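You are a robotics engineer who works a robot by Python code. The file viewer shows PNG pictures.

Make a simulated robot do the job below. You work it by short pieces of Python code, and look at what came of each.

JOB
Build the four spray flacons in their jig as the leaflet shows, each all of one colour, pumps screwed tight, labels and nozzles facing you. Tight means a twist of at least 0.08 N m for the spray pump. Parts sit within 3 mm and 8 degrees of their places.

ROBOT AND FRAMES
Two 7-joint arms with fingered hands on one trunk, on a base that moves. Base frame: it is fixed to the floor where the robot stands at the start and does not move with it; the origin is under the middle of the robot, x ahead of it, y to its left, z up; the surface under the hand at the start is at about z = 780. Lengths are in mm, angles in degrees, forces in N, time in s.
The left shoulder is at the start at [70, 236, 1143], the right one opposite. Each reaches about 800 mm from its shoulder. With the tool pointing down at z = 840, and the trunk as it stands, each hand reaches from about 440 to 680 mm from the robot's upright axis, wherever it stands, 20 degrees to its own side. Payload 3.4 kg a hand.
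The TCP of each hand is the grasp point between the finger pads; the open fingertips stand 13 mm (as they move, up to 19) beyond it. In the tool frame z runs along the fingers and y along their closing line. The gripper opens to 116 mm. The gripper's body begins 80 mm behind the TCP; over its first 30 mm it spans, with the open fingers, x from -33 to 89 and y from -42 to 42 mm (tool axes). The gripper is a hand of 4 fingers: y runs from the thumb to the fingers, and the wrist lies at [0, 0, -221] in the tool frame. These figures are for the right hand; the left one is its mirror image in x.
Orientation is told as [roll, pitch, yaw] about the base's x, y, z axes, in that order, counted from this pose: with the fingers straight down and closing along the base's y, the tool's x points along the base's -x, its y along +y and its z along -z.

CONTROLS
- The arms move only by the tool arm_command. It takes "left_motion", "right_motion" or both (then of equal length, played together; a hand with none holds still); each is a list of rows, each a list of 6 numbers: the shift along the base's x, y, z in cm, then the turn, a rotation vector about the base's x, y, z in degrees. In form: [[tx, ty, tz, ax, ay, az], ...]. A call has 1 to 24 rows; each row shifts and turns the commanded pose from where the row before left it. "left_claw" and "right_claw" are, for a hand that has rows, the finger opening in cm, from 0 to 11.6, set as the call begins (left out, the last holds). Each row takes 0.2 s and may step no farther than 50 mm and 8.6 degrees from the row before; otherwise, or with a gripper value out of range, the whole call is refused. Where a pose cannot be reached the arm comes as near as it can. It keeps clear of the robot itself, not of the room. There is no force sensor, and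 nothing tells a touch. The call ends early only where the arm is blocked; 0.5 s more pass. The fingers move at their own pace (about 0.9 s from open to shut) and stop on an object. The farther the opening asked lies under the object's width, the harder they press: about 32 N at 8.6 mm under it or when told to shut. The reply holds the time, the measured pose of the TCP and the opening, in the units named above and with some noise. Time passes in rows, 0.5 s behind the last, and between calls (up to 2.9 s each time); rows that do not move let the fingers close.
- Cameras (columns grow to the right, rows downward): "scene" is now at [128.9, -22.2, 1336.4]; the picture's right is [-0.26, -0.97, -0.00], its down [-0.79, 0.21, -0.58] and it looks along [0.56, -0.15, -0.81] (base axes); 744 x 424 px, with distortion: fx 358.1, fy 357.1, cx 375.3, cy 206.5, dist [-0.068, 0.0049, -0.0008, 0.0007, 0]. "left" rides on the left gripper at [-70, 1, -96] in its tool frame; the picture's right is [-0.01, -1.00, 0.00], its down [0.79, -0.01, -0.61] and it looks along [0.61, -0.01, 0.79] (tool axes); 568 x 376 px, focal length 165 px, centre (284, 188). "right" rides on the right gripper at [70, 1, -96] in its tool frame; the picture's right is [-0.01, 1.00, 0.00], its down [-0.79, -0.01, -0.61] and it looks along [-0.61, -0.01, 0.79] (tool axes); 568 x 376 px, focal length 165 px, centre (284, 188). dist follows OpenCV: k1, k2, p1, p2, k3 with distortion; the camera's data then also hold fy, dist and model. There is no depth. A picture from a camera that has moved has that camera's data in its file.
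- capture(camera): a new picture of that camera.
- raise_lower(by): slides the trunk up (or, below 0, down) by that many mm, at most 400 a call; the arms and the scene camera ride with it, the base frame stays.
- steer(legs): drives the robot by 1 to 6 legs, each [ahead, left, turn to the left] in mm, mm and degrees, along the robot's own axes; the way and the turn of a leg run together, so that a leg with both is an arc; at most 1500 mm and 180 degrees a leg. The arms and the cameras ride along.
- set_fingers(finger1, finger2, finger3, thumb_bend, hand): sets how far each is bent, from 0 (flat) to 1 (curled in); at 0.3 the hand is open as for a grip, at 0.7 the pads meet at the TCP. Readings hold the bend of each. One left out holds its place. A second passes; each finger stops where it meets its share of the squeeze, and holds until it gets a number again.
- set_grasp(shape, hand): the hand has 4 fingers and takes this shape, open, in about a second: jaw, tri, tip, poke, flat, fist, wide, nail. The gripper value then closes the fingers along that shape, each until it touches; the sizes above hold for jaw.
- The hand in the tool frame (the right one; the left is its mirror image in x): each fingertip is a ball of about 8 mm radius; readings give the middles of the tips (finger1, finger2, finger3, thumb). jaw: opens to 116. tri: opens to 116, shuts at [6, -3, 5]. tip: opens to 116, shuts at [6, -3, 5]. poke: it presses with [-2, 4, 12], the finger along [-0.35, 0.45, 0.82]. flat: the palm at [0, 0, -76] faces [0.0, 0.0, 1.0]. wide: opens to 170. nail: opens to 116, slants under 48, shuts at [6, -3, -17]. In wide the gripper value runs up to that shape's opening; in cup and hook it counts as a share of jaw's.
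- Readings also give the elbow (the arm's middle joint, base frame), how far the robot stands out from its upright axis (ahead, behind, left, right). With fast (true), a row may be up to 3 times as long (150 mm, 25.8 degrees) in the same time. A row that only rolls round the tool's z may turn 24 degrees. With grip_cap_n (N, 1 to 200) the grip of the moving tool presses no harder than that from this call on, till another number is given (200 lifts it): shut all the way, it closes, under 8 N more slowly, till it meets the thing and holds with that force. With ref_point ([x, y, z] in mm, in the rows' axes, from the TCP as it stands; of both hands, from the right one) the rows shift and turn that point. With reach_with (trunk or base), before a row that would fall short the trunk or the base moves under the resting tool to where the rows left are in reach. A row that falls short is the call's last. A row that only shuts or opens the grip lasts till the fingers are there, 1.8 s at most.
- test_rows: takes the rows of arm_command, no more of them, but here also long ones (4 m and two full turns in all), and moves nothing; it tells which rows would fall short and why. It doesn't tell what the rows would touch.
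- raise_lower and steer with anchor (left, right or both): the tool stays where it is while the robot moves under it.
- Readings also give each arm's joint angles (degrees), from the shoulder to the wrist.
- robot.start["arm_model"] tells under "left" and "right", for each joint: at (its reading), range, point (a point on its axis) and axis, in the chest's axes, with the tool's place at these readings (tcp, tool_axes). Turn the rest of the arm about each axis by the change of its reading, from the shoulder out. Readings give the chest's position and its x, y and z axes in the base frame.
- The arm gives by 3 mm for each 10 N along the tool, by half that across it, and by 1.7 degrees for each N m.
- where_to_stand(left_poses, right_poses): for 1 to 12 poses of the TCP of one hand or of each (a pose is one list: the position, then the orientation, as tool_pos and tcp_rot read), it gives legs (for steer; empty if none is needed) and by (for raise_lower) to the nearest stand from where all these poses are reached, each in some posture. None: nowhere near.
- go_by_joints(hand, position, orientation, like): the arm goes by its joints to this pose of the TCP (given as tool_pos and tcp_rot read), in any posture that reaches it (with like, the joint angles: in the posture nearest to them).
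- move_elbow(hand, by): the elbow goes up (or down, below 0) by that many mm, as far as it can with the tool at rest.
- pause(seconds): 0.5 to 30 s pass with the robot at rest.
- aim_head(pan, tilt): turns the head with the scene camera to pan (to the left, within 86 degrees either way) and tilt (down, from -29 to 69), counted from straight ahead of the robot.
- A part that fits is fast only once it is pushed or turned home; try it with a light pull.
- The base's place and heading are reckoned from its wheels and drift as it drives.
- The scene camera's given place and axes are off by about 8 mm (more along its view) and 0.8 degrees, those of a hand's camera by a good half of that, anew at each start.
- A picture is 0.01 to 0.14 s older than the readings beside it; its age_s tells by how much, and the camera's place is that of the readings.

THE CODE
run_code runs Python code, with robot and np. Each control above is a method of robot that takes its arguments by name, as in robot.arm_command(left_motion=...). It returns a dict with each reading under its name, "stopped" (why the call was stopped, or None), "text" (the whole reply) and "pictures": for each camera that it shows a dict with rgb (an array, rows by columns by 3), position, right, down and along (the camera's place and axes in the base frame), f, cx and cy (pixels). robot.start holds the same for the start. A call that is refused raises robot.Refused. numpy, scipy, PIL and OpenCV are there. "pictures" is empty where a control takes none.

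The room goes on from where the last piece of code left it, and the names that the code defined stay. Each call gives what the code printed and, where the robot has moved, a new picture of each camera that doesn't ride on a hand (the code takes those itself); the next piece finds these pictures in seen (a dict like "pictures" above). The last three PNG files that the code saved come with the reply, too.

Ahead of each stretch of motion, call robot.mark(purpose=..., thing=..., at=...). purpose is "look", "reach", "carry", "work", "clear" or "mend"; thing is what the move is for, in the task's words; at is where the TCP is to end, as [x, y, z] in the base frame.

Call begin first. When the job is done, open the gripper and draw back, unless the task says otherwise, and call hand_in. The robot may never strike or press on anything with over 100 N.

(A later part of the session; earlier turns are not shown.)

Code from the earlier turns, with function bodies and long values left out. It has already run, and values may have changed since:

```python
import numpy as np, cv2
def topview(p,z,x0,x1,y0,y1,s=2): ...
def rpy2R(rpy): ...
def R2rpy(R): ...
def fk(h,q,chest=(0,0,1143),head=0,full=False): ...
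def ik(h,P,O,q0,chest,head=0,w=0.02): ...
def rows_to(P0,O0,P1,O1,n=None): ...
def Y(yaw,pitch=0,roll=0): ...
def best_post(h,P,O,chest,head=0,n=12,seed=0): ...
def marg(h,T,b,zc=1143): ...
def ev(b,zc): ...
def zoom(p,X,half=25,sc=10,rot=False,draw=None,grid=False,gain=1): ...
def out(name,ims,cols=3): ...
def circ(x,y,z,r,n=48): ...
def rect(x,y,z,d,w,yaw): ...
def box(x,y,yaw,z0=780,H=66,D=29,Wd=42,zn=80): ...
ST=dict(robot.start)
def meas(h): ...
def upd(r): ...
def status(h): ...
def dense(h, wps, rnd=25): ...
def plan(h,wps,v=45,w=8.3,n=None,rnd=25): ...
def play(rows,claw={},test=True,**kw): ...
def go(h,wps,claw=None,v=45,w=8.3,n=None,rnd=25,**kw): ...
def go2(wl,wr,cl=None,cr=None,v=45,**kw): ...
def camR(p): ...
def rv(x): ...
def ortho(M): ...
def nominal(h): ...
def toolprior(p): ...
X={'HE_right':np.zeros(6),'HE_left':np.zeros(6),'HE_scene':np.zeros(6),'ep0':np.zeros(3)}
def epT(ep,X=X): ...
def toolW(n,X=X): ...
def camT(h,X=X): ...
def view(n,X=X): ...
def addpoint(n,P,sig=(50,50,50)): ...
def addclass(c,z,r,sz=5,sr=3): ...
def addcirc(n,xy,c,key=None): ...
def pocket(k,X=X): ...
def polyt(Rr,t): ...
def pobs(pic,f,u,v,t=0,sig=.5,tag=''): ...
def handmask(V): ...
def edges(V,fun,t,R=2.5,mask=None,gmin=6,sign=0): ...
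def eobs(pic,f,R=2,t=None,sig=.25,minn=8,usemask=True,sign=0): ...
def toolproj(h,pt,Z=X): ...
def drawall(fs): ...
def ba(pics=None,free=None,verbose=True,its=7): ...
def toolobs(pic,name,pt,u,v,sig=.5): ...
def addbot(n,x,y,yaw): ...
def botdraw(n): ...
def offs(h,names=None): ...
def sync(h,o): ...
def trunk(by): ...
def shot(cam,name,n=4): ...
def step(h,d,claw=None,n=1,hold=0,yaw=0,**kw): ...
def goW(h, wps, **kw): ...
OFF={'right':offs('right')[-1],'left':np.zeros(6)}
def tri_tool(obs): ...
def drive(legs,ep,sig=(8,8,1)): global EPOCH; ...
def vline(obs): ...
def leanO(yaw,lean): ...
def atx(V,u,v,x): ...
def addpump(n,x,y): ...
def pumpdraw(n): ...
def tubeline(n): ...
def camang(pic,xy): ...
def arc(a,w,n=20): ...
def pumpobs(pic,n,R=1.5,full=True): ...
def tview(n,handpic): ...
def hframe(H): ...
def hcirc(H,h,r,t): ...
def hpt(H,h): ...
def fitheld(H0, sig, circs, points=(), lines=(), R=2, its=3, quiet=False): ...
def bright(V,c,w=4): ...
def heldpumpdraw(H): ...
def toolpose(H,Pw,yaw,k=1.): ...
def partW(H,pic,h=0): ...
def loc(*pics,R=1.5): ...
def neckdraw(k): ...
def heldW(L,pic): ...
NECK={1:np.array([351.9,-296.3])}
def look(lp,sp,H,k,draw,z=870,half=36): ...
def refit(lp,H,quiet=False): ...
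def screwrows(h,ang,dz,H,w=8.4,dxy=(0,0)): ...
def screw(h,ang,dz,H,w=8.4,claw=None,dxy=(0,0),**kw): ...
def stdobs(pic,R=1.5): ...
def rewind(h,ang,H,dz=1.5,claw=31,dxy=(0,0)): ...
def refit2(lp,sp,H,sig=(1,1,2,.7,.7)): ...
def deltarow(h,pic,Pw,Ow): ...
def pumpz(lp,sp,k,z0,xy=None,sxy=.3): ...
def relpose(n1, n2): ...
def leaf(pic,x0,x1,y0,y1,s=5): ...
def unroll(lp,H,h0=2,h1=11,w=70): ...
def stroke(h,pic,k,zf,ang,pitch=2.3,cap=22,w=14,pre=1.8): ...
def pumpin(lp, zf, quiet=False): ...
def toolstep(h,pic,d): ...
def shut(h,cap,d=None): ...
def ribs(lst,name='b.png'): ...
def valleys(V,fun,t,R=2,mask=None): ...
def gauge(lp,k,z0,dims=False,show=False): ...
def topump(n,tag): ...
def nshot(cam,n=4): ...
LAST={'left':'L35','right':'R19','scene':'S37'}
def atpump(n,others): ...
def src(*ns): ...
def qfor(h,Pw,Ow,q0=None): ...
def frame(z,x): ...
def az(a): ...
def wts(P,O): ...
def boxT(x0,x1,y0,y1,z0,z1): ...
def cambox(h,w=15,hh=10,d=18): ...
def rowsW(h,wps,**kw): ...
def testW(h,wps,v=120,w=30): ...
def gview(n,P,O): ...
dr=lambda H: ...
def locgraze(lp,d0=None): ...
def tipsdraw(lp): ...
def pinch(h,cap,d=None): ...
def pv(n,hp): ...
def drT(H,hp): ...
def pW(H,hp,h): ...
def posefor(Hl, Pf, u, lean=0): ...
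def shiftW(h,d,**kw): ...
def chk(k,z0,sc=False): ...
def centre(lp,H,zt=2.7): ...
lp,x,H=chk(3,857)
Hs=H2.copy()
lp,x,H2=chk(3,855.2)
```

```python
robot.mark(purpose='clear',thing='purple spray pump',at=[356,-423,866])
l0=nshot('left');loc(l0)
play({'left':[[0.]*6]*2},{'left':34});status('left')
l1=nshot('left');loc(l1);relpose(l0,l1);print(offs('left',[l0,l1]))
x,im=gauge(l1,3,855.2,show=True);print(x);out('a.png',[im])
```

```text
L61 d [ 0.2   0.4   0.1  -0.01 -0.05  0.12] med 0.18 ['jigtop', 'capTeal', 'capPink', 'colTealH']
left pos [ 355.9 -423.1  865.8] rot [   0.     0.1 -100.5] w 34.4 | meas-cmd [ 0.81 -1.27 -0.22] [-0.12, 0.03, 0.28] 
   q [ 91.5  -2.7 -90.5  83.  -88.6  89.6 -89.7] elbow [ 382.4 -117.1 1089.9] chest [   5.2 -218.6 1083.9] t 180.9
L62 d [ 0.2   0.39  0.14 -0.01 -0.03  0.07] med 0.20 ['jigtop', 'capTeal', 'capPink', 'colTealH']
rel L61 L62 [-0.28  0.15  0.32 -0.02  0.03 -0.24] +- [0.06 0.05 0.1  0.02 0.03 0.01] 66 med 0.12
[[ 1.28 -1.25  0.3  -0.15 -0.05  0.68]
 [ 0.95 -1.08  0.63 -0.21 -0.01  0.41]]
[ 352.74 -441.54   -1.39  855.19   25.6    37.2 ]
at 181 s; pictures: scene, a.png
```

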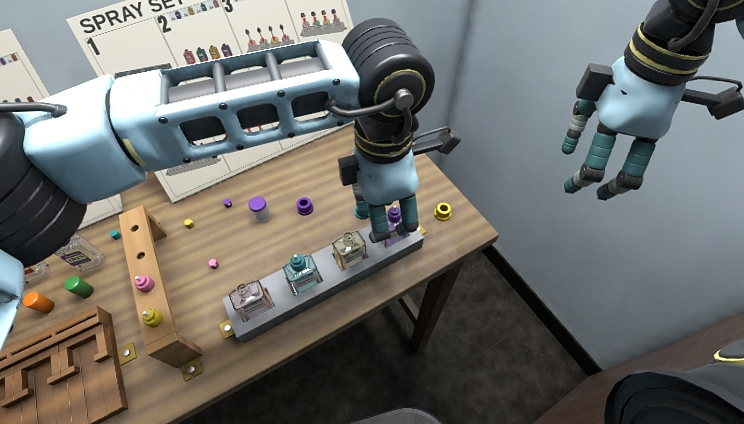

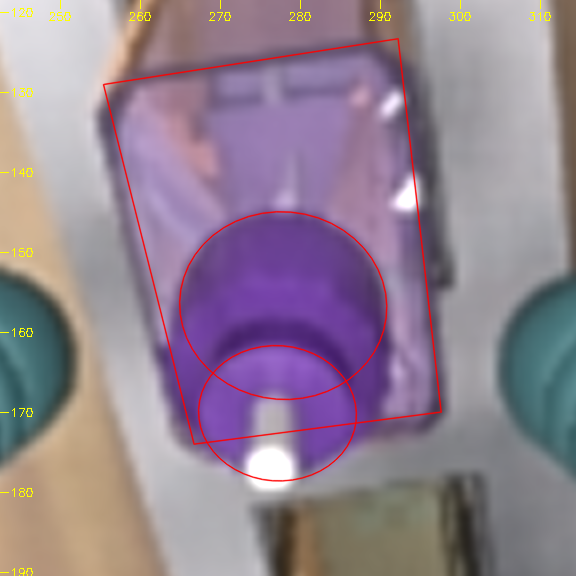

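```python
H=pumpin(l1,855.2);d=centre(l1,H);print(d)
robot.mark(purpose='work',thing='purple spray pump',at=[360,-423,866])
pinch('left',27,d)
lp,x,H=chk(3,855.2);la=lp
assert abs(hpt(H,9)[0]+18.8)<1.3
screw('left',-14,0,H,w=7)
lp,x,H2=chk(3,855.2)
```

```text
L62 pump at pinch height [-19.42   1.01   2.52] tilt [0.5  0.31] rib 4.7 (0.2) tips [[-18.7, 24.9, 4.7], [-18.6, -25.0, 4.7]] yaw -100.6 z 866.7
[ 1.27 -0.86  0.18]
left pos [ 357.4 -423.7  866. ] rot [   0.     0.1 -100.5] w 8.1 | meas-cmd [ 1.04 -1.01 -0.2 ] [-0.12, 0.03, 0.28] 
   q [ 91.5  -2.9 -90.5  82.5 -88.6  89.6 -90. ] elbow [ 382.9 -116.7 1088. ] chest [   5.1 -218.6 1083.9] t 182.9
   tips [[-18.8, 15.7, 3.9], [18.7, 4.9, 4.3], [19.3, -6.0, 4.2], [-18.1, -14.4, 5.3]]
L63 d [-0.33 -0.26  0.33 -0.01  0.01  0.04] med 0.18 ['jigtop', 'capTeal', 'capPink', 'colTealH']
gauge [ 353.74 -441.57   -2.75  855.16   25.6    37.2 ] offs [[ 0.55 -1.32  0.51 -0.15  0.06  0.41]]
L63 pump at pinch height [-18.36   0.91   2.62] tilt [0.63 0.9 ] rib 5.3 (0.4) tips [[-18.8, 15.7, 3.9], [-18.1, -14.4, 5.3]] yaw -100.6 z 866.7
[-18.46   0.76  11.62   0.63   0.9 ]
left pos [ 361.1 -425.1  866.6] rot [  -0.2   -0.2 -114.6] w 9.2 | meas-cmd [ 0.41 -1.22  0.4 ] [-0.3, 0.36, 0.18] 
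   q [  91.3   -2.9  -90.3   81.5  -88.5   89.6 -105.2] elbow [ 381.9 -115.1 1088.7] chest [   5.3 -218.6 1083.9] t 183.9
   tips [[-19.3, 15.6, 3.9], [19.5, 4.4, 3.9], [19.3, -6.0, 4.2], [-18.2, -12.2, 3.8]]
L64 d [ 0.65  0.2  -0.32  0.03  0.    0.04] med 0.24 ['jigtop', 'capPink']
gauge [ 354.22 -439.4    -0.93  853.3    25.6    37.2 ] offs [[ 0.38 -1.21  0.72 -0.3   0.39  0.21]]
L64 pump at pinch height [-14.58   1.61   4.69] tilt [2.8  1.19] rib 8.5 (0.4) tips [[-19.3, 15.6, 3.9], [-18.2, -12.2, 3.8]] yaw -114.8 z 866.9
[-15.02   1.42  13.67   2.8    1.19]
at 184 s; pictures: scene, a.png
```

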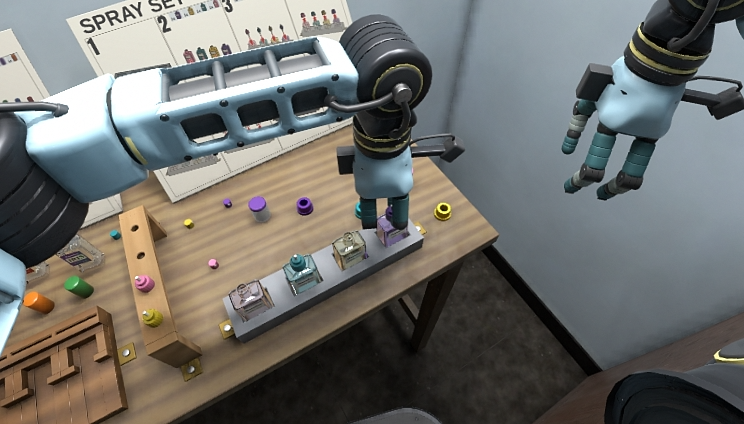

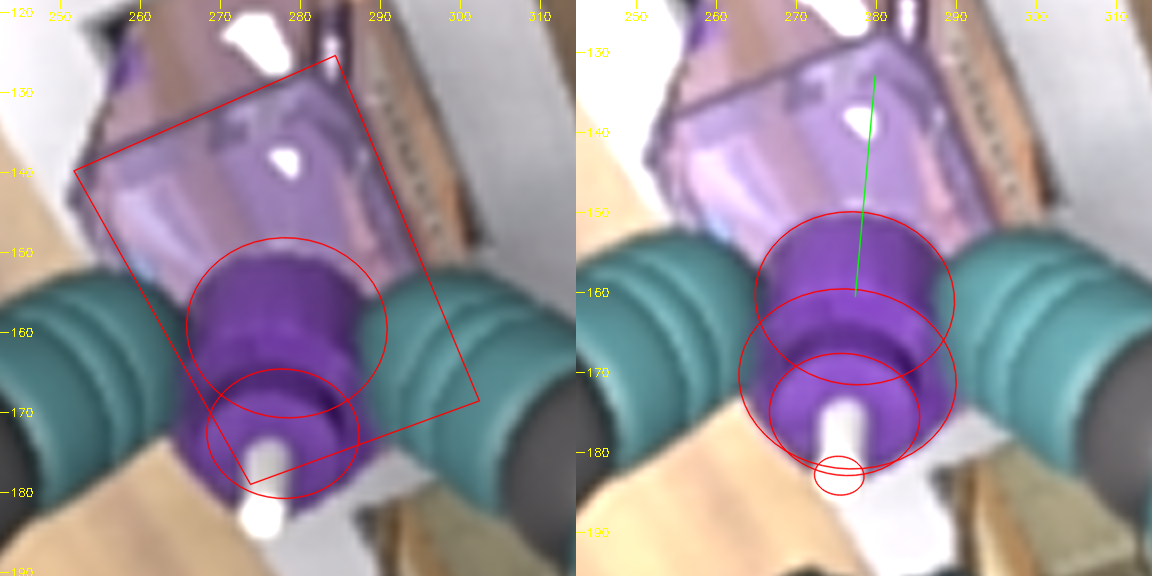

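```python
robot.mark(purpose='clear',thing='purple spray pump',at=[361,-425,912])
l0=lp
play({'left':[[0.]*6]*2},{'left':34});status('left')
l1=nshot('left');loc(l1);relpose(l0,l1);print(offs('left',[l0,l1]))
x,im=gauge(l1,3,855.2,show=True);print(x);out('a.png',[im]);NECK[3]=x[:2].copy()
```

```text
left pos [ 361.3 -424.9  866.3] rot [  -0.2   -0.2 -114.7] w 33.1 | meas-cmd [ 0.61 -1.02  0.1 ] [-0.3, 0.37, 0.08] 
   q [  91.3   -2.9  -90.3   81.6  -88.6   89.5 -105.2] elbow [ 382.9 -115.3 1090.8] chest [   5.3 -218.6 1083.9] t 185.2
L65 d [ 0.56  0.3  -0.35  0.01  0.    0.08] med 0.20 ['jigtop', 'capPink']
rel L64 L65 [ 0.18  0.27 -0.5  -0.01  0.   -0.02] +- [0.07 0.05 0.13 0.03 0.04 0.02] 43 med 0.09
[[ 0.38 -1.21  0.72 -0.3   0.39  0.21]
 [ 0.51 -0.89  0.4  -0.31  0.38  0.2 ]]
[ 352.52 -441.4    -1.95  855.58   25.6    37.2 ]
at 185 s; pictures: scene, a.png
```

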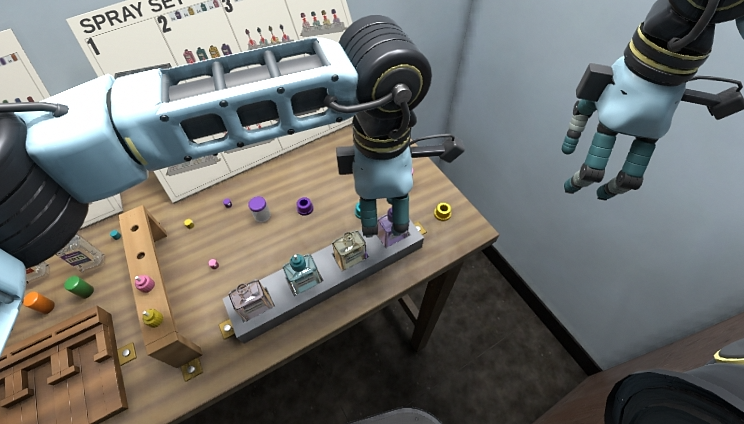

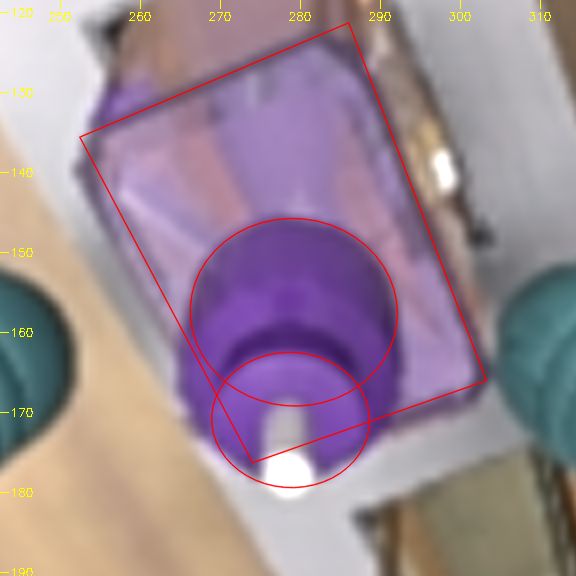

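```python
relpose('L34','L35')
H=pumpin(l1,855.3);e=hpt(H,9);d=toolstep('left',l1,[e[0]+20.0,e[1]-.5,e[2]-2.7]);print(d)
robot.mark(purpose='work',thing='purple spray pump',at=[362,-425,866])
pinch('left',30,d);play({'left':[[0.]*6]*3},{});print(ST['left_fingertips'])
lp,x,H=chk(3,855.2);la=lp
```

```text
rel L34 L35 [-0.11  0.19 -0.29 -0.02  0.   -0.29] +- [0.08 0.04 0.1  0.03 0.05 0.01] 102 med 0.08
L65 pump at pinch height [-18.94   0.13   2.38] tilt [ 0.45 -0.  ] rib 8.9 (0.5) tips [[-18.9, 25.4, 4.4], [-19.6, -25.2, 5.4]] yaw -114.8 z 866.6
[0.1  1.12 0.32]
left pos [ 362.9 -422.7  867. ] rot [  -0.2   -0.2 -114.7] w 10.2 | meas-cmd [2.11 0.06 0.48] [-0.3, 0.37, 0.08] 
   q [  91.3   -2.6  -90.3   81.7  -88.5   89.6 -105.3] elbow [ 380.2 -115.7 1086.7] chest [   5.3 -218.6 1083.9] t 187.2
   tips [[-19.0, 16.1, 4.2], [19.4, 6.1, 5.3], [18.8, -6.4, 4.4], [-17.4, -14.0, 4.5]]
[[-19.3, 15.5, 4.3], [19.8, 4.6, 4.2], [19.3, -5.8, 3.5], [-17.2, -11.8, 3.2]]
L66 d [-0.44 -0.22 -0.05 -0.    0.03  0.03] med 0.19 ['jigtop', 'capPink']
gauge [ 352.15 -441.92    0.48  855.45   25.6    37.2 ] offs [[ 1.35 -0.98 -0.17 -0.35  0.32  0.14]]
L66 pump at pinch height [-19.84   1.88   2.  ] tilt [0.92 2.04] rib 4.0 (0.5) tips [[-19.3, 15.5, 4.3], [-17.2, -11.8, 3.2]] yaw -114.9 z 866.4
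[-19.99   1.56  11.     0.92   2.04]
at 188 s; pictures: scene, a.png
```

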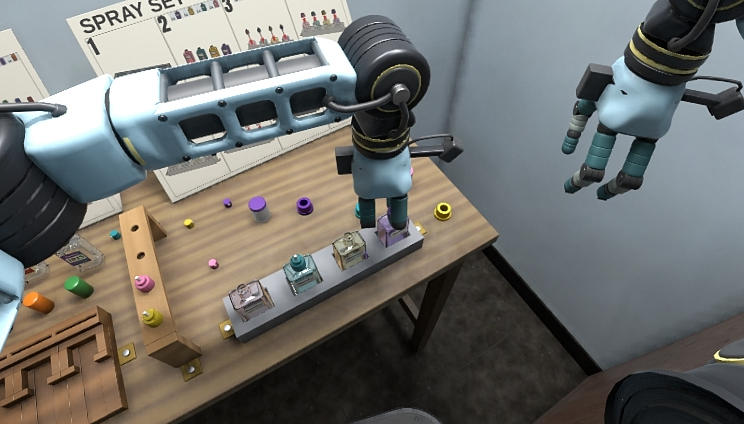

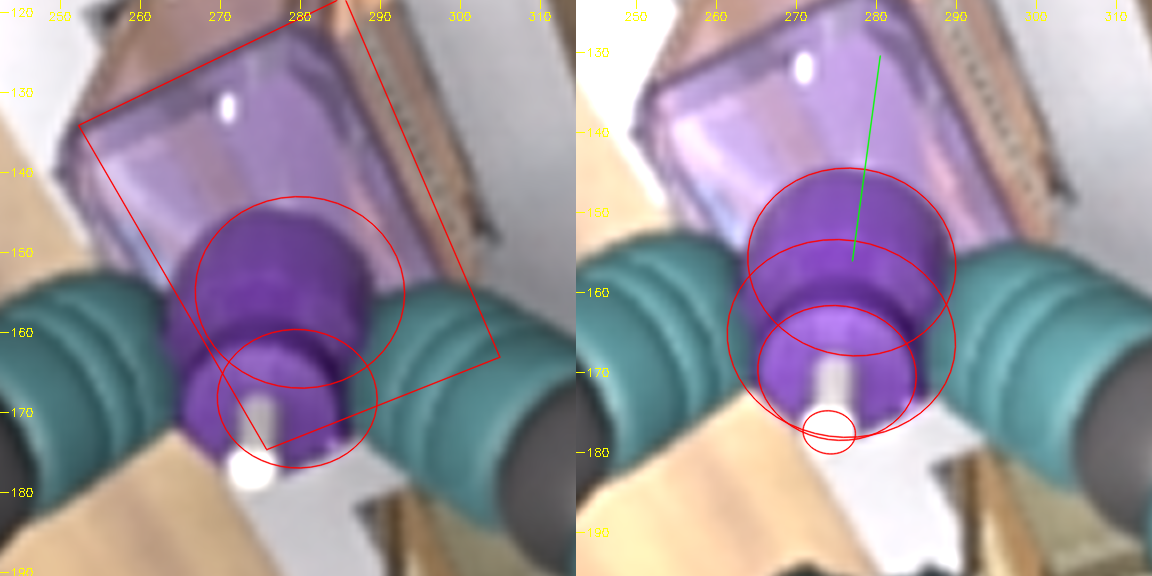

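```python
screw('left',-9,0,H,w=4.5)
lp,x,H2=chk(3,855.2)
```

```text
left pos [ 364.9 -425.   866. ] rot [  -0.3   -0.1 -123.6] w 9.6 | meas-cmd [ 1.26 -0.92 -0.52] [-0.1, 0.43, 0.18] 
   q [  91.3   -3.1  -90.3   80.6  -88.5   89.8 -114.9] elbow [ 382.1 -120.4 1090.6] chest [   5.3 -218.7 1083.9] t 188.9
   tips [[-19.3, 15.5, 4.3], [19.8, 4.6, 4.2], [19.3, -5.8, 3.5], [-18.6, -12.1, 3.1]]
L67 d [ 0.31 -0.12  0.03  0.   -0.    0.06] med 0.13 ['jigtop', 'capPink', 'colYelH']
gauge [ 354.36 -442.11   -2.59  855.4    25.6    37.2 ] offs [[ 1.06 -1.18  0.12 -0.14  0.41  0.21]]
L67 pump at pinch height [-19.8    1.99   2.34] tilt [0.65 1.82] rib -1.9 (0.7) tips [[-19.3, 15.5, 4.3], [-18.6, -12.1, 3.1]] yaw -123.8 z 866.6
[-19.91   1.7   11.33   0.65   1.82]
at 189 s; pictures: scene, a.png
```

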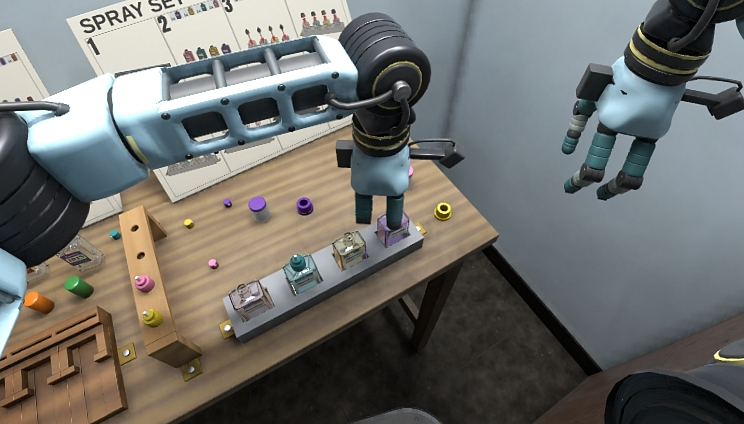

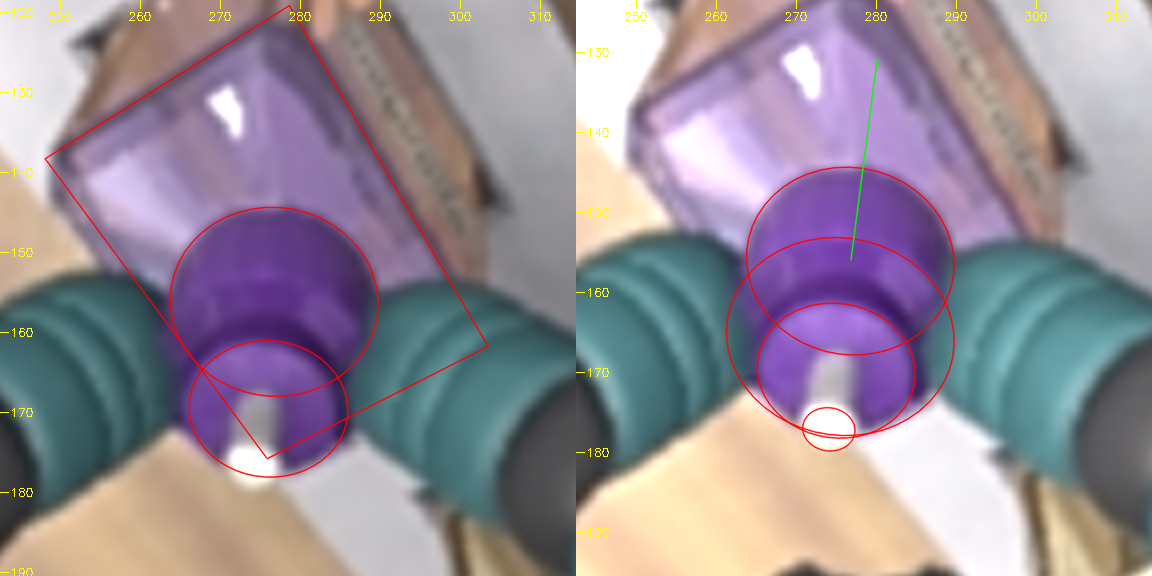

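```python
screw('left',-9,0,H,w=4.5)
lp,x,H2=chk(3,855.2)
ribs([(n,pumpin(n,855.4,True)) for n in ['L65','L66','L67',lp]])
```

```text
left pos [ 367.2 -427.3  867.6] rot [  -0.4    0.1 -132.1] w 9.6 | meas-cmd [ 0.95 -1.48  1.08] [0.18, 0.38, 0.68] 
   q [  91.3   -3.7  -90.3   79.3  -88.5   90.  -124.2] elbow [ 379.6 -120.1 1087.8] chest [   5.2 -218.7 1083.9] t 189.8
   tips [[-19.3, 15.5, 4.3], [19.8, 4.6, 4.2], [19.3, -5.8, 3.5], [-18.6, -12.1, 3.1]]
L68 d [ 0.46 -0.12 -0.67  0.05 -0.01  0.02] med 0.12 ['jigtop', 'capPink', 'colYelH']
gauge [ 354.54 -442.78   -1.95  855.2    25.6    37.2 ] offs [[ 1.24 -1.57  0.24  0.22  0.33  0.7 ]]
L68 pump at pinch height [-19.93   2.     2.66] tilt [1.08 2.44] rib -6.3 (0.9) tips [[-19.3, 15.5, 4.3], [-18.6, -12.1, 3.1]] yaw -132.3 z 866.8
[-20.09   1.62  11.65   1.08   2.44]
at 190 s; pictures: scene, a.png, b.png
```

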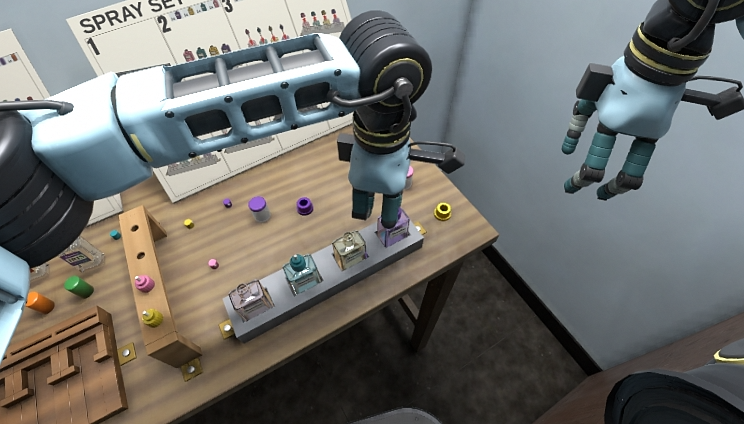

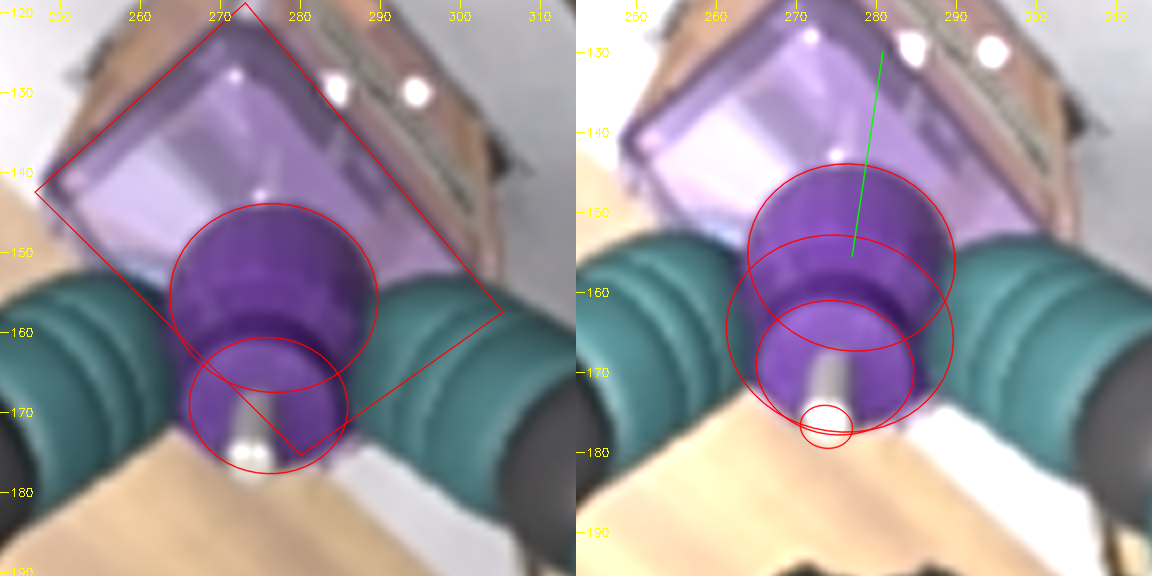

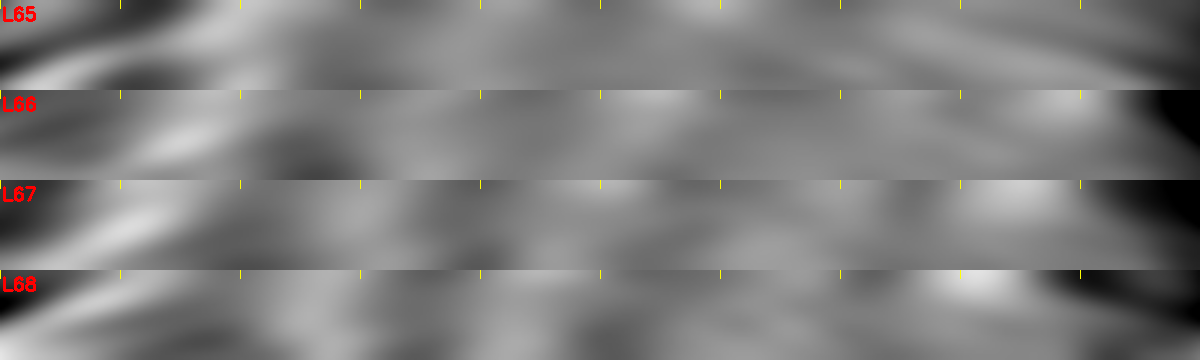

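```python
def release_check(k):
    l0=nshot('left');loc(l0)
    play({'left':[[0.]*6]*2},{'left':34});status('left')
    l1=nshot('left');loc(l1);relpose(l0,l1);print(offs('left',[l0,l1]))
    x,im=gauge(l1,k,855.2,show=True);print(x);out('a.png',[im]);NECK[k]=x[:2].copy();return l1
robot.mark(purpose='clear',thing='purple spray pump',at=[367,-427,912])
l1=release_check(3)
```

```text
L69 d [ 0.44 -0.12 -0.64  0.04 -0.01  0.02] med 0.13 ['jigtop', 'capPink', 'colYelH']
left pos [ 367.4 -427.2  867.9] rot [  -0.4    0.  -132.2] w 33.4 | meas-cmd [ 1.15 -1.38  1.38] [0.11, 0.45, 0.58] 
   q [  91.3   -3.7  -90.2   79.3  -88.5   90.1 -124.4] elbow [ 382.6 -120.2 1090.4] chest [   5.3 -218.6 1083.9] t 191.1
L70 d [ 0.49 -0.1  -0.56  0.04  0.    0.02] med 0.22 ['jigtop', 'capPink', 'colPurH', 'colYelH']
rel L69 L70 [ 0.16  0.01  0.26  0.   -0.01 -0.1 ] +- [0.05 0.05 0.08 0.02 0.03 0.01] 67 med 0.06
[[ 1.22 -1.57  0.28  0.21  0.33  0.7 ]
 [ 1.49 -1.42  0.68  0.16  0.4   0.59]]
[ 352.18 -441.09   -1.45  855.63   25.6    37.2 ]
at 191 s; pictures: scene, a.png
```

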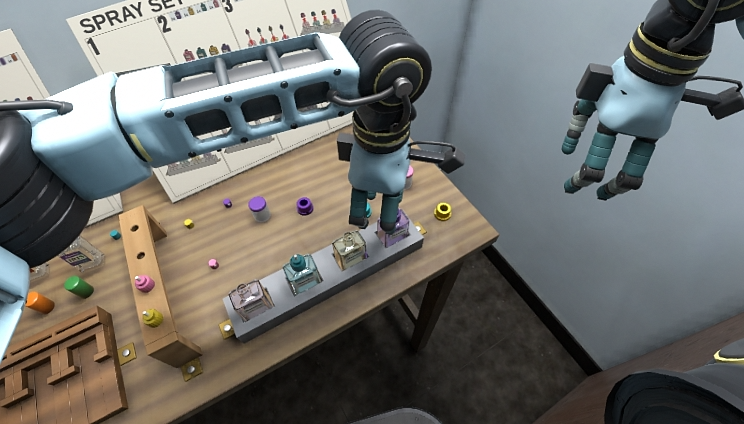

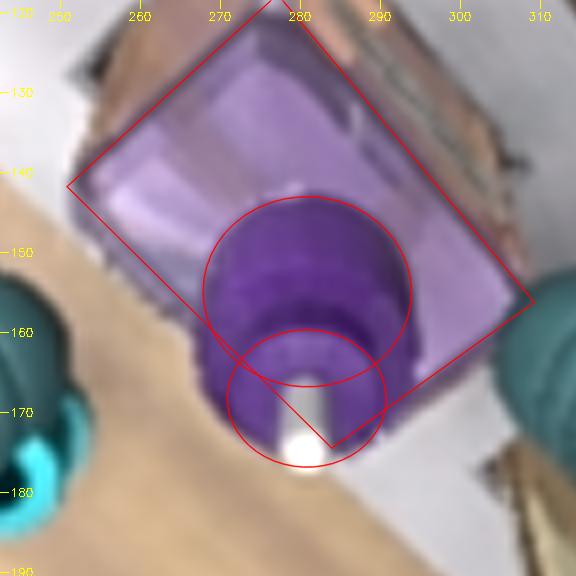

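```python
H=pumpin(l1,855.3);e=hpt(H,9);d=toolstep('left',l1,[e[0]+19.6,e[1]-.5,e[2]-2.7]);print(d)
robot.mark(purpose='work',thing='purple spray pump',at=[370,-432,866])
def pinchfull(h,cap,d=None,n=10):
    rows=[[float(x) for x in np.r_[np.array(d)/10,0,0,0]]] if d is not None and np.linalg.norm(d)>.25 else []
    play({h:rows+[[0.]*6]*(n-len(rows))},{h:0},grip_cap_n=cap);status(h);print('   tips',np.array(ST[h+'_fingertips']).round(1).tolist())
pinchfull('left',30,d)
lp,x,H=chk(3,855.2);la=lp
assert abs(hpt(H,9)[0]+19.3)<1.3
screw('left',-16,0,H,w=5.5)
lp,x,H2=chk(3,855.2)
```

```text
L70 pump at pinch height [-20.55  -1.28   3.04] tilt [ 0.84 -0.12] rib -7.2 (0.9) tips [[-18.9, 26.1, 3.6], [-19.1, -24.1, 5.3]] yaw -132.4 z 867.2
[-1.96  0.5  -0.32]
left pos [ 365.8 -426.3  866. ] rot [  -0.4    0.1 -132.2] w 10.1 | meas-cmd [ 1.51 -0.97 -0.2 ] [0.18, 0.38, 0.58] 
   q [  91.2   -3.6  -90.3   79.7  -88.6   89.9 -123.9] elbow [ 379.  -121.4 1089.3] chest [   5.4 -218.7 1083.9] t 193.5
   tips [[-18.7, 17.1, 3.9], [19.2, 2.5, 4.1], [18.4, -6.1, 4.9], [-18.7, -11.0, 2.8]]
L71 d [ 0.32 -0.4  -0.09  0.   -0.02  0.07] med 0.11 ['jigtop', 'capPink', 'colYelH']
gauge [ 350.37 -442.51   -1.46  860.03   25.6    37.2 ] offs [[ 1.66 -1.75 -0.39  0.13  0.38  0.64]]
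L71 pump at pinch height [-21.48   2.6   -3.23] tilt [-1.34 -0.29] rib -7.0 (0.9) tips [[-18.7, 17.1, 3.9], [-18.7, -11.0, 2.8]] yaw -132.4 z 865.8
[-21.27   2.65   5.76  -1.34  -0.29]
Traceback (most recent call last):
  File "code129", line 8, in <module>
    assert abs(hpt(H,9)[0]+19.3)<1.3
           ^^^^^^^^^^^^^^^^^^^^^^^^^
AssertionError
at 194 s; pictures: scene, a.png
```

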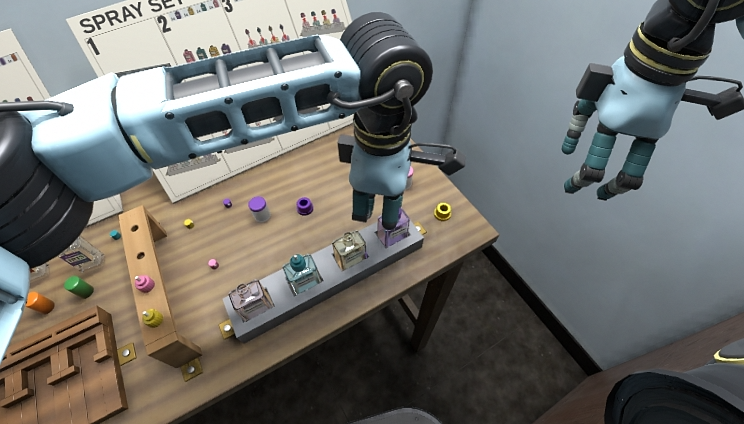

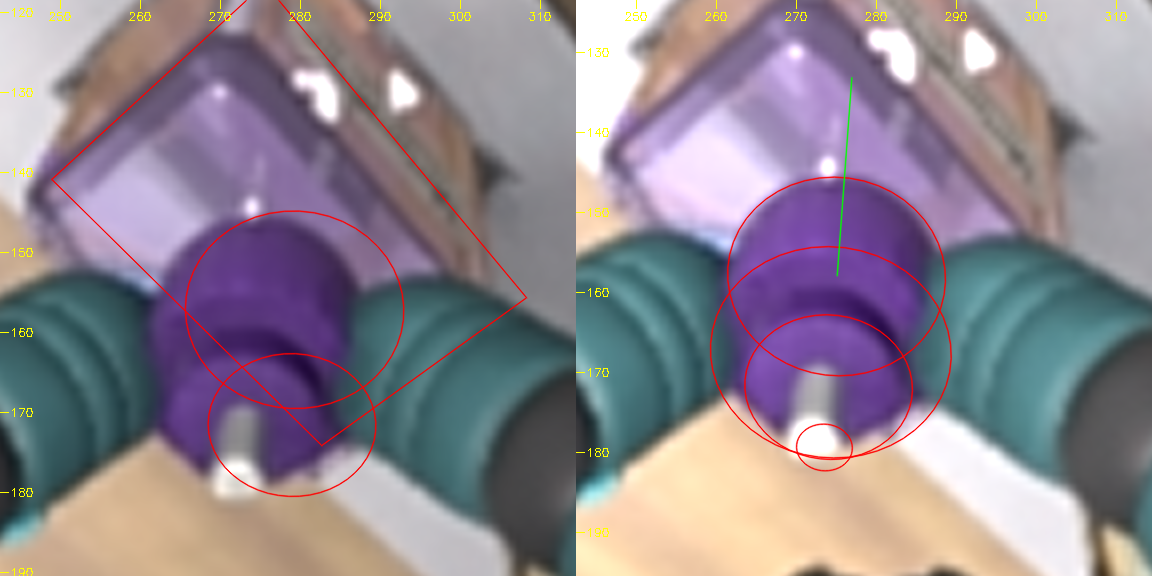

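```python
H=pumpin(lp,855.3);print(H,partW(H,lp,9))
dxy=np.array([352.5,-441.2])-partW(H,lp,9)[:2];print(dxy)
assert abs(hpt(H,9)[0]+19.3)<1.3
Hs=H.copy();Hs[:2]=hpt(H,7)[:2]
screw('left',-16,0,Hs,w=5.5,dxy=dxy)
lp=nshot('left');loc(lp);H2=pumpin(lp,855.3);print(partW(H2,lp,9),offs('left',[lp]))
out('a.png',[zoom(view(lp),(279,160),36,8,draw=heldW(heldpumpdraw(H2),lp),gain=1.5)])
```

```text
L71 pump at pinch height [-19.22   3.14   1.57] tilt [1.1  1.59] rib -5.6 (0.9) tips [[-18.7, 17.1, 3.9], [-18.7, -11.0, 2.8]] yaw -132.4 z 865.8
[-19.39   2.89  10.57   1.1    1.59] [ 354.67 -442.8   864.2 ]
[-2.17  1.6 ]
left pos [ 368.4 -428.6  866.2] rot [  -0.3    0.  -148.4] w 10.1 | meas-cmd [ 2.23 -1.27  0.  ] [0.15, 0.35, 0.38] 
   q [  91.2   -4.1  -90.3   78.8  -88.7   90.  -140.5] elbow [ 377.9 -127.9 1090.3] chest [   5.8 -219.  1083.9] t 194.6
   tips [[-18.7, 17.1, 3.9], [19.2, 2.5, 4.1], [18.4, -6.1, 4.9], [-20.3, -11.4, 3.0]]
L72 d [ 1.13 -0.71  0.01 -0.05 -0.04  0.08] med 0.15 ['jigtop', 'capPink', 'colPurH', 'colYelH']
L72 pump at pinch height [-19.43   3.17   1.56] tilt [0.23 0.18] rib 5.4 (1.6) tips [[-18.7, 17.1, 3.9], [-20.3, -11.4, 3.0]] yaw -148.5 z 865.8
[ 352.43 -441.83  864.26] [[ 1.84 -2.24 -0.36  0.08  0.28  0.48]]
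at 195 s; pictures: scene, a.png
```

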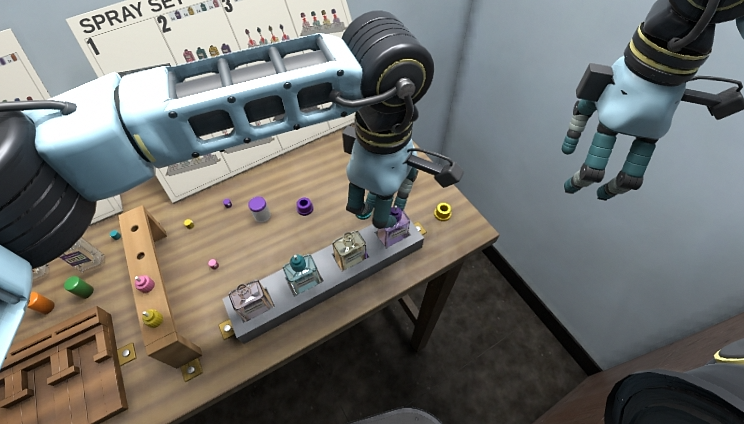

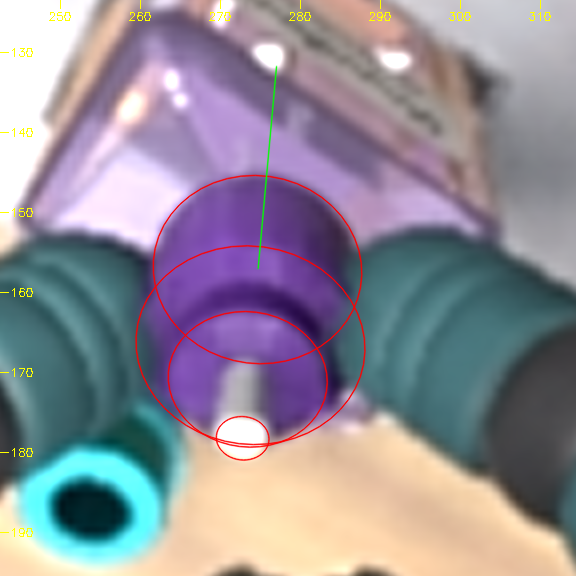

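```python
Hs=H2.copy();Hs[:2]=hpt(H2,7)[:2]
screw('left',-9,0,Hs,w=4.5)
lp=nshot('left');loc(lp);H2=pumpin(lp,855.3);print(partW(H2,lp,9),offs('left',[lp]))
out('a.png',[zoom(view(lp),(279,160),36,8,draw=heldW(heldpumpdraw(H2),lp),gain=1.5)])
```

```text
left pos [ 367.7 -431.3  866.2] rot [  -0.3    0.1 -157.2] w 9.4 | meas-cmd [-0.28 -1.47  0.  ] [0.24, 0.23, 0.58] 
   q [  91.2   -4.6  -90.3   78.   -88.8   90.  -149.8] elbow [ 378.3 -123.7 1086.2] chest [   5.1 -219.  1083.9] t 195.5
   tips [[-18.9, 16.3, 3.9], [19.2, 2.5, 4.1], [18.4, -6.1, 4.9], [-19.0, -11.3, 2.5]]
L73 d [ 0.81 -0.2  -0.24  0.03 -0.04  0.  ] med 0.12 ['jigtop', 'colTealH', 'colYelH']
L73 pump at pinch height [-16.17   2.81   2.1 ] tilt [1.98 0.15] rib -5.8 (1.9) tips [[-18.9, 16.3, 3.9], [-19.0, -11.3, 2.5]] yaw -157.5 z 866.3
[ 354.18 -440.01  864.16] [[ 0.73 -1.98  0.13  0.22  0.12  0.5 ]]
at 195 s; pictures: scene, a.png
```

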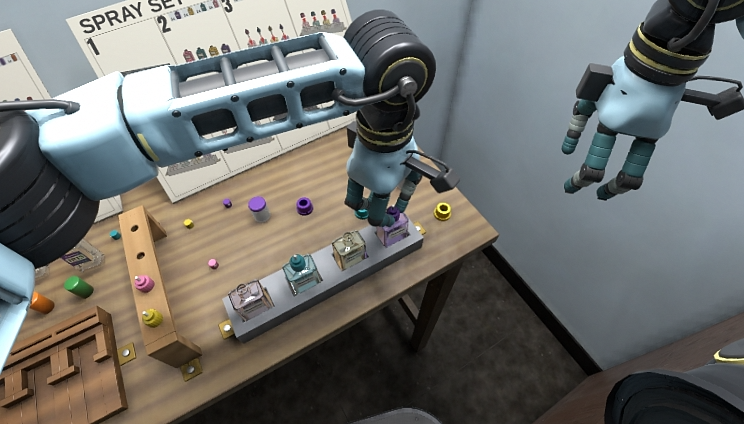

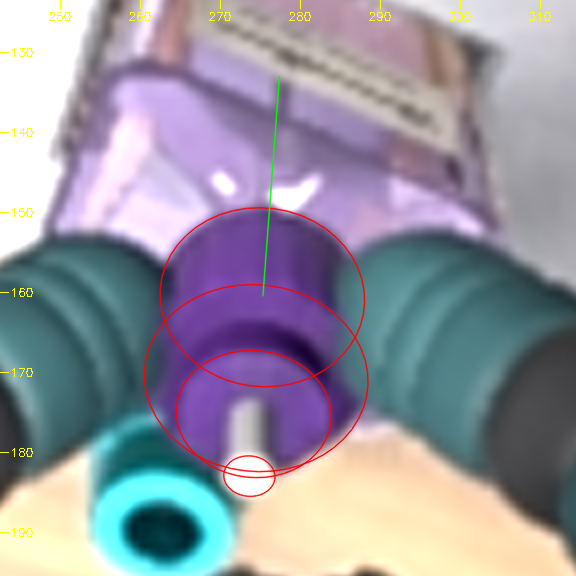

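```python
robot.mark(purpose='clear',thing='purple spray pump',at=[368,-431,912])
l1=release_check(3);H=pumpin(l1,855.3)
```

```text
L74 d [ 0.81 -0.22 -0.23  0.04 -0.04  0.  ] med 0.10 ['jigtop', 'colTealH', 'colYelH']
left pos [ 368.3 -430.7  867. ] rot [  -0.3    0.1 -157.5] w 35.1 | meas-cmd [ 0.32 -0.87  0.8 ] [0.24, 0.23, 0.28] 
   q [  91.3   -4.6  -90.3   78.   -88.7   90.1 -150. ] elbow [ 378.3 -123.7 1086.2] chest [   5.3 -218.6 1083.9] t 196.8
L75 d [ 0.66 -0.33 -0.11  0.02 -0.03  0.05] med 0.15 ['jigtop', 'colPurH', 'colTealH', 'colYelH']
rel L74 L75 [-0.06  0.62  0.45  0.08  0.01 -0.21] +- [0.06 0.05 0.05 0.01 0.04 0.01] 119 med 0.09
[[ 0.73 -2.    0.13  0.23  0.13  0.5 ]
 [ 0.73 -1.25  0.59  0.25  0.2   0.26]]
[ 352.7  -440.48   -1.11  854.54   25.6    37.2 ]
L75 pump at pinch height [-18.34   3.41   2.59] tilt [ 0.6  -0.18] rib -6.5 (1.8) tips [[-19.0, 25.8, 4.2], [-17.6, -24.7, 4.2]] yaw -157.7 z 866.8
at 197 s; pictures: scene, a.png
```

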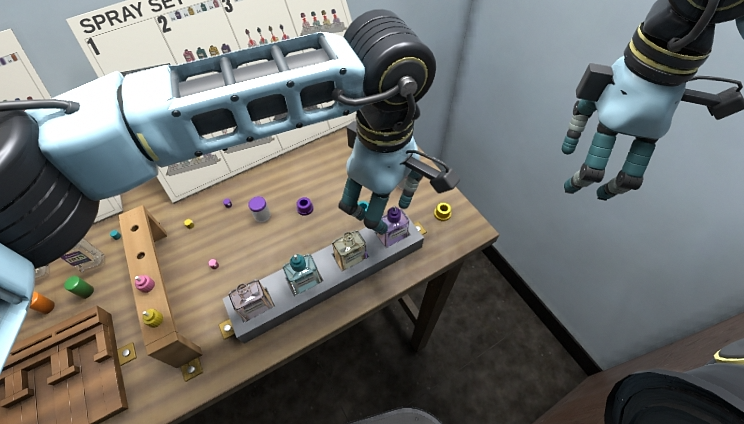

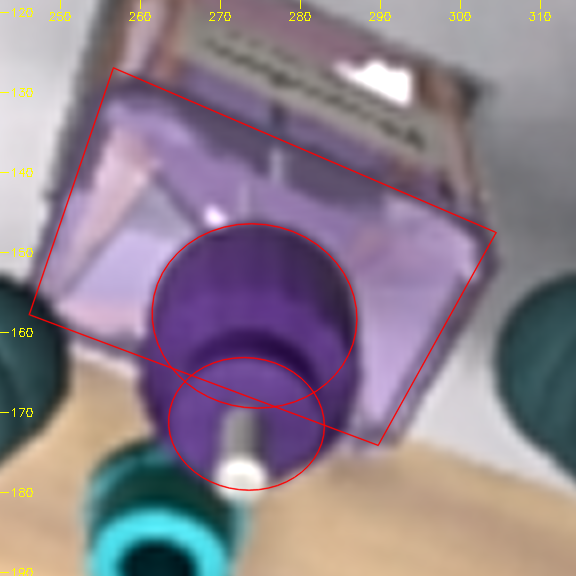

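```python
def topump2(n,tag,yaw0):
    p=X[n];P=toolW(LAST['left'])[0];Q=np.array([p[0]+18.8,p[1],914.]);S=np.array([P[0],P[1],914.])
    robot.mark(purpose='reach',thing=tag+' spray pump',at=[p[0]+19,p[1],868])
    OFF['left']=np.array([1.0,-.4,-.3,.2,.35,-.2])
    w=[(np.r_[P[:2],900],None)]+[(S+(Q-S)*f,Y(yaw0+(180-yaw0)*f)) for f in(.05,.3,.55,.8)]+[(Q,Y(180)),([Q[0],Q[1],890],None),([Q[0],Q[1],868.3],None)]
    goW('left',w,claw=34,w=20,v=45,fast=True,rnd=10)
topump2('pPink','pink',-157.5)
lp,e=atpump('pPink',['pYel'])
```

```text
left pos [ 438.  -118.9  868.5] rot [   0.     0.  -179.3] w 35.1 | meas-cmd [ 0.22 -1.59 -0.1 ] [0.2, 0.35, 0.28] 
   q [100.1  61.1 -99.1 123.4 -86.2  87.1 167.4] elbow [ 335.9  172.4 1104.5] chest [   4.  -218.5 1080.7] t 201.4
L76 [ 438.85 -117.78  868.62] [   0.     -0.02 -179.57] pump in tool [-18.33  -0.51   4.63] [ 0.73  0.41 -0.53 -0.02  0.02 -0.05]
at 201 s; pictures: scene, a.png
```

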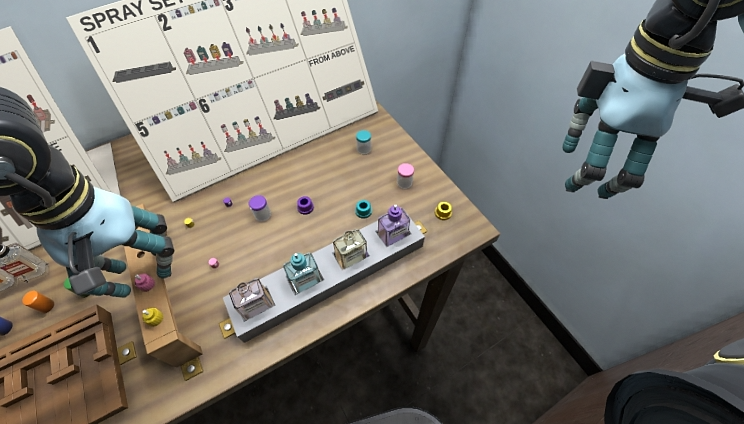

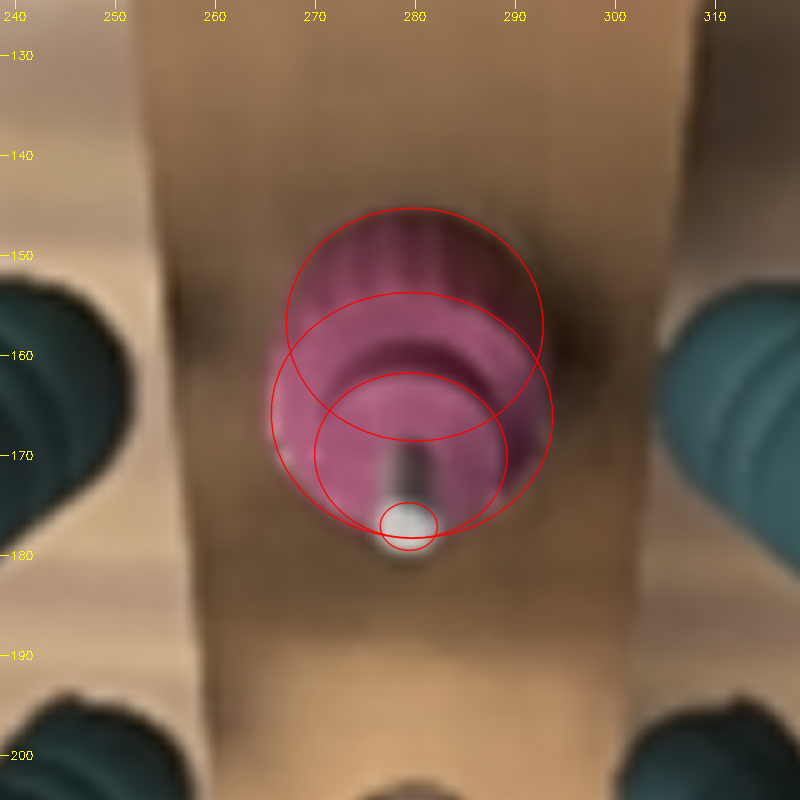

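```python
d=toolstep('left',lp,[e[0]+19.2,e[1],0]);print(d)
pinchfull('left',13,d,n=10)
lp=nshot('left');loc(lp);H=pumpin(lp,855)
out('a.png',[zoom(view(lp),(279,160),36,10,draw=heldW(heldpumpdraw(H),lp)+tipsdraw(lp),gain=1.2)])
```

```text
[ 0.86  0.52 -0.  ]
left pos [ 439.3 -117.7  869.5] rot [   0.     0.  -179.4] w 11.0 | meas-cmd [ 0.66 -0.91  0.9 ] [0.2, 0.35, 0.18] 
   q [100.1  61.2 -99.  123.1 -86.1  87.1 167.1] elbow [ 335.9  172.4 1104.5] chest [   4.1 -218.5 1080.7] t 203.9
   tips [[-18.6, 15.8, 3.5], [19.5, 5.4, 3.9], [18.6, -5.5, 3.8], [-17.6, -12.5, 2.9]]
L77 d [-0.04  0.39 -0.25  0.01 -0.02 -0.01] med 0.11 ['jigtop', 'actPink']
L77 pump at pinch height [-20.47   1.27   5.45] tilt [-2.03  1.12] rib -10.0 (5.6) tips [[-18.6, 15.8, 3.5], [-17.6, -12.5, 2.9]] yaw -179.6 z 869.5
at 204 s; pictures: scene, a.png
```

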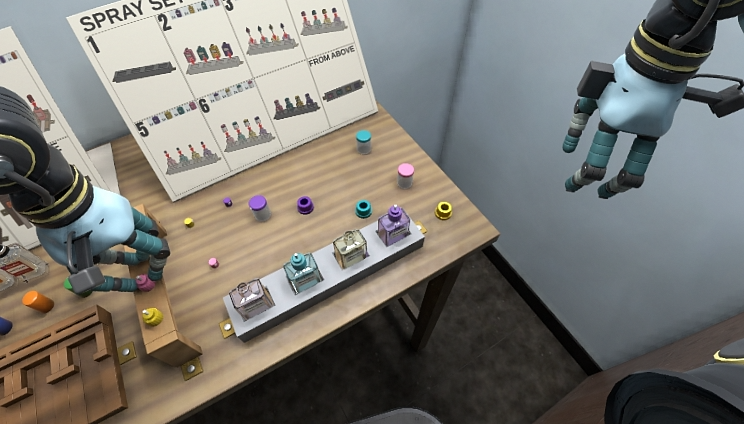

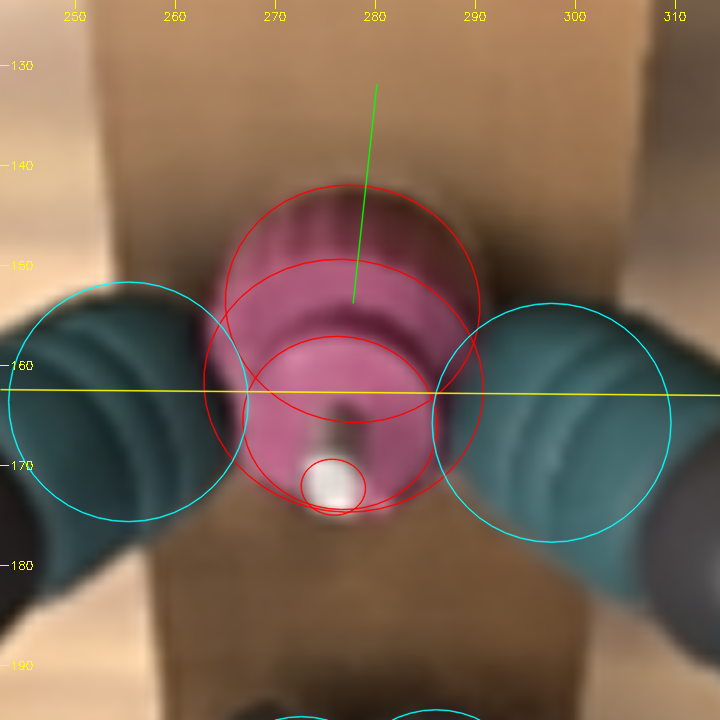

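```python
robot.mark(purpose='mend',thing='pink spray pump, gripped off centre',at=[439,-117,867.5])
play({'left':[[0.]*6,[-.05,0,-.1,0,0,0]]},{'left':28});status('left')
lp=nshot('left');loc(lp);H=pumpin(lp,855)
out('a.png',[zoom(view(lp),(279,160),36,10,draw=heldW(heldpumpdraw(H),lp)+tipsdraw(lp),gain=1.2)])
```

```text
left pos [ 440.1 -116.8  868.5] rot [   0.     0.  -179.4] w 26.5 | meas-cmd [ 1.96 -0.01  0.9 ] [0.2, 0.35, 0.18] 
   q [100.   61.1 -99.1 123.2 -86.3  87.  167.1] elbow [ 335.9  172.4 1104.5] chest [   4.  -218.6 1080.7] t 205.3
L78 d [-0.62 -0.56  0.21 -0.02  0.03 -0.03] med 0.05 ['jigtop']
L78 pump at pinch height [-19.55   0.93   4.85] tilt [0.83 0.36] rib 8.8 (5.0) tips [[-18.7, 22.5, 4.4], [-17.9, -22.6, 5.0]] yaw -179.6 z 868.8
at 205 s; pictures: scene, a.png
```

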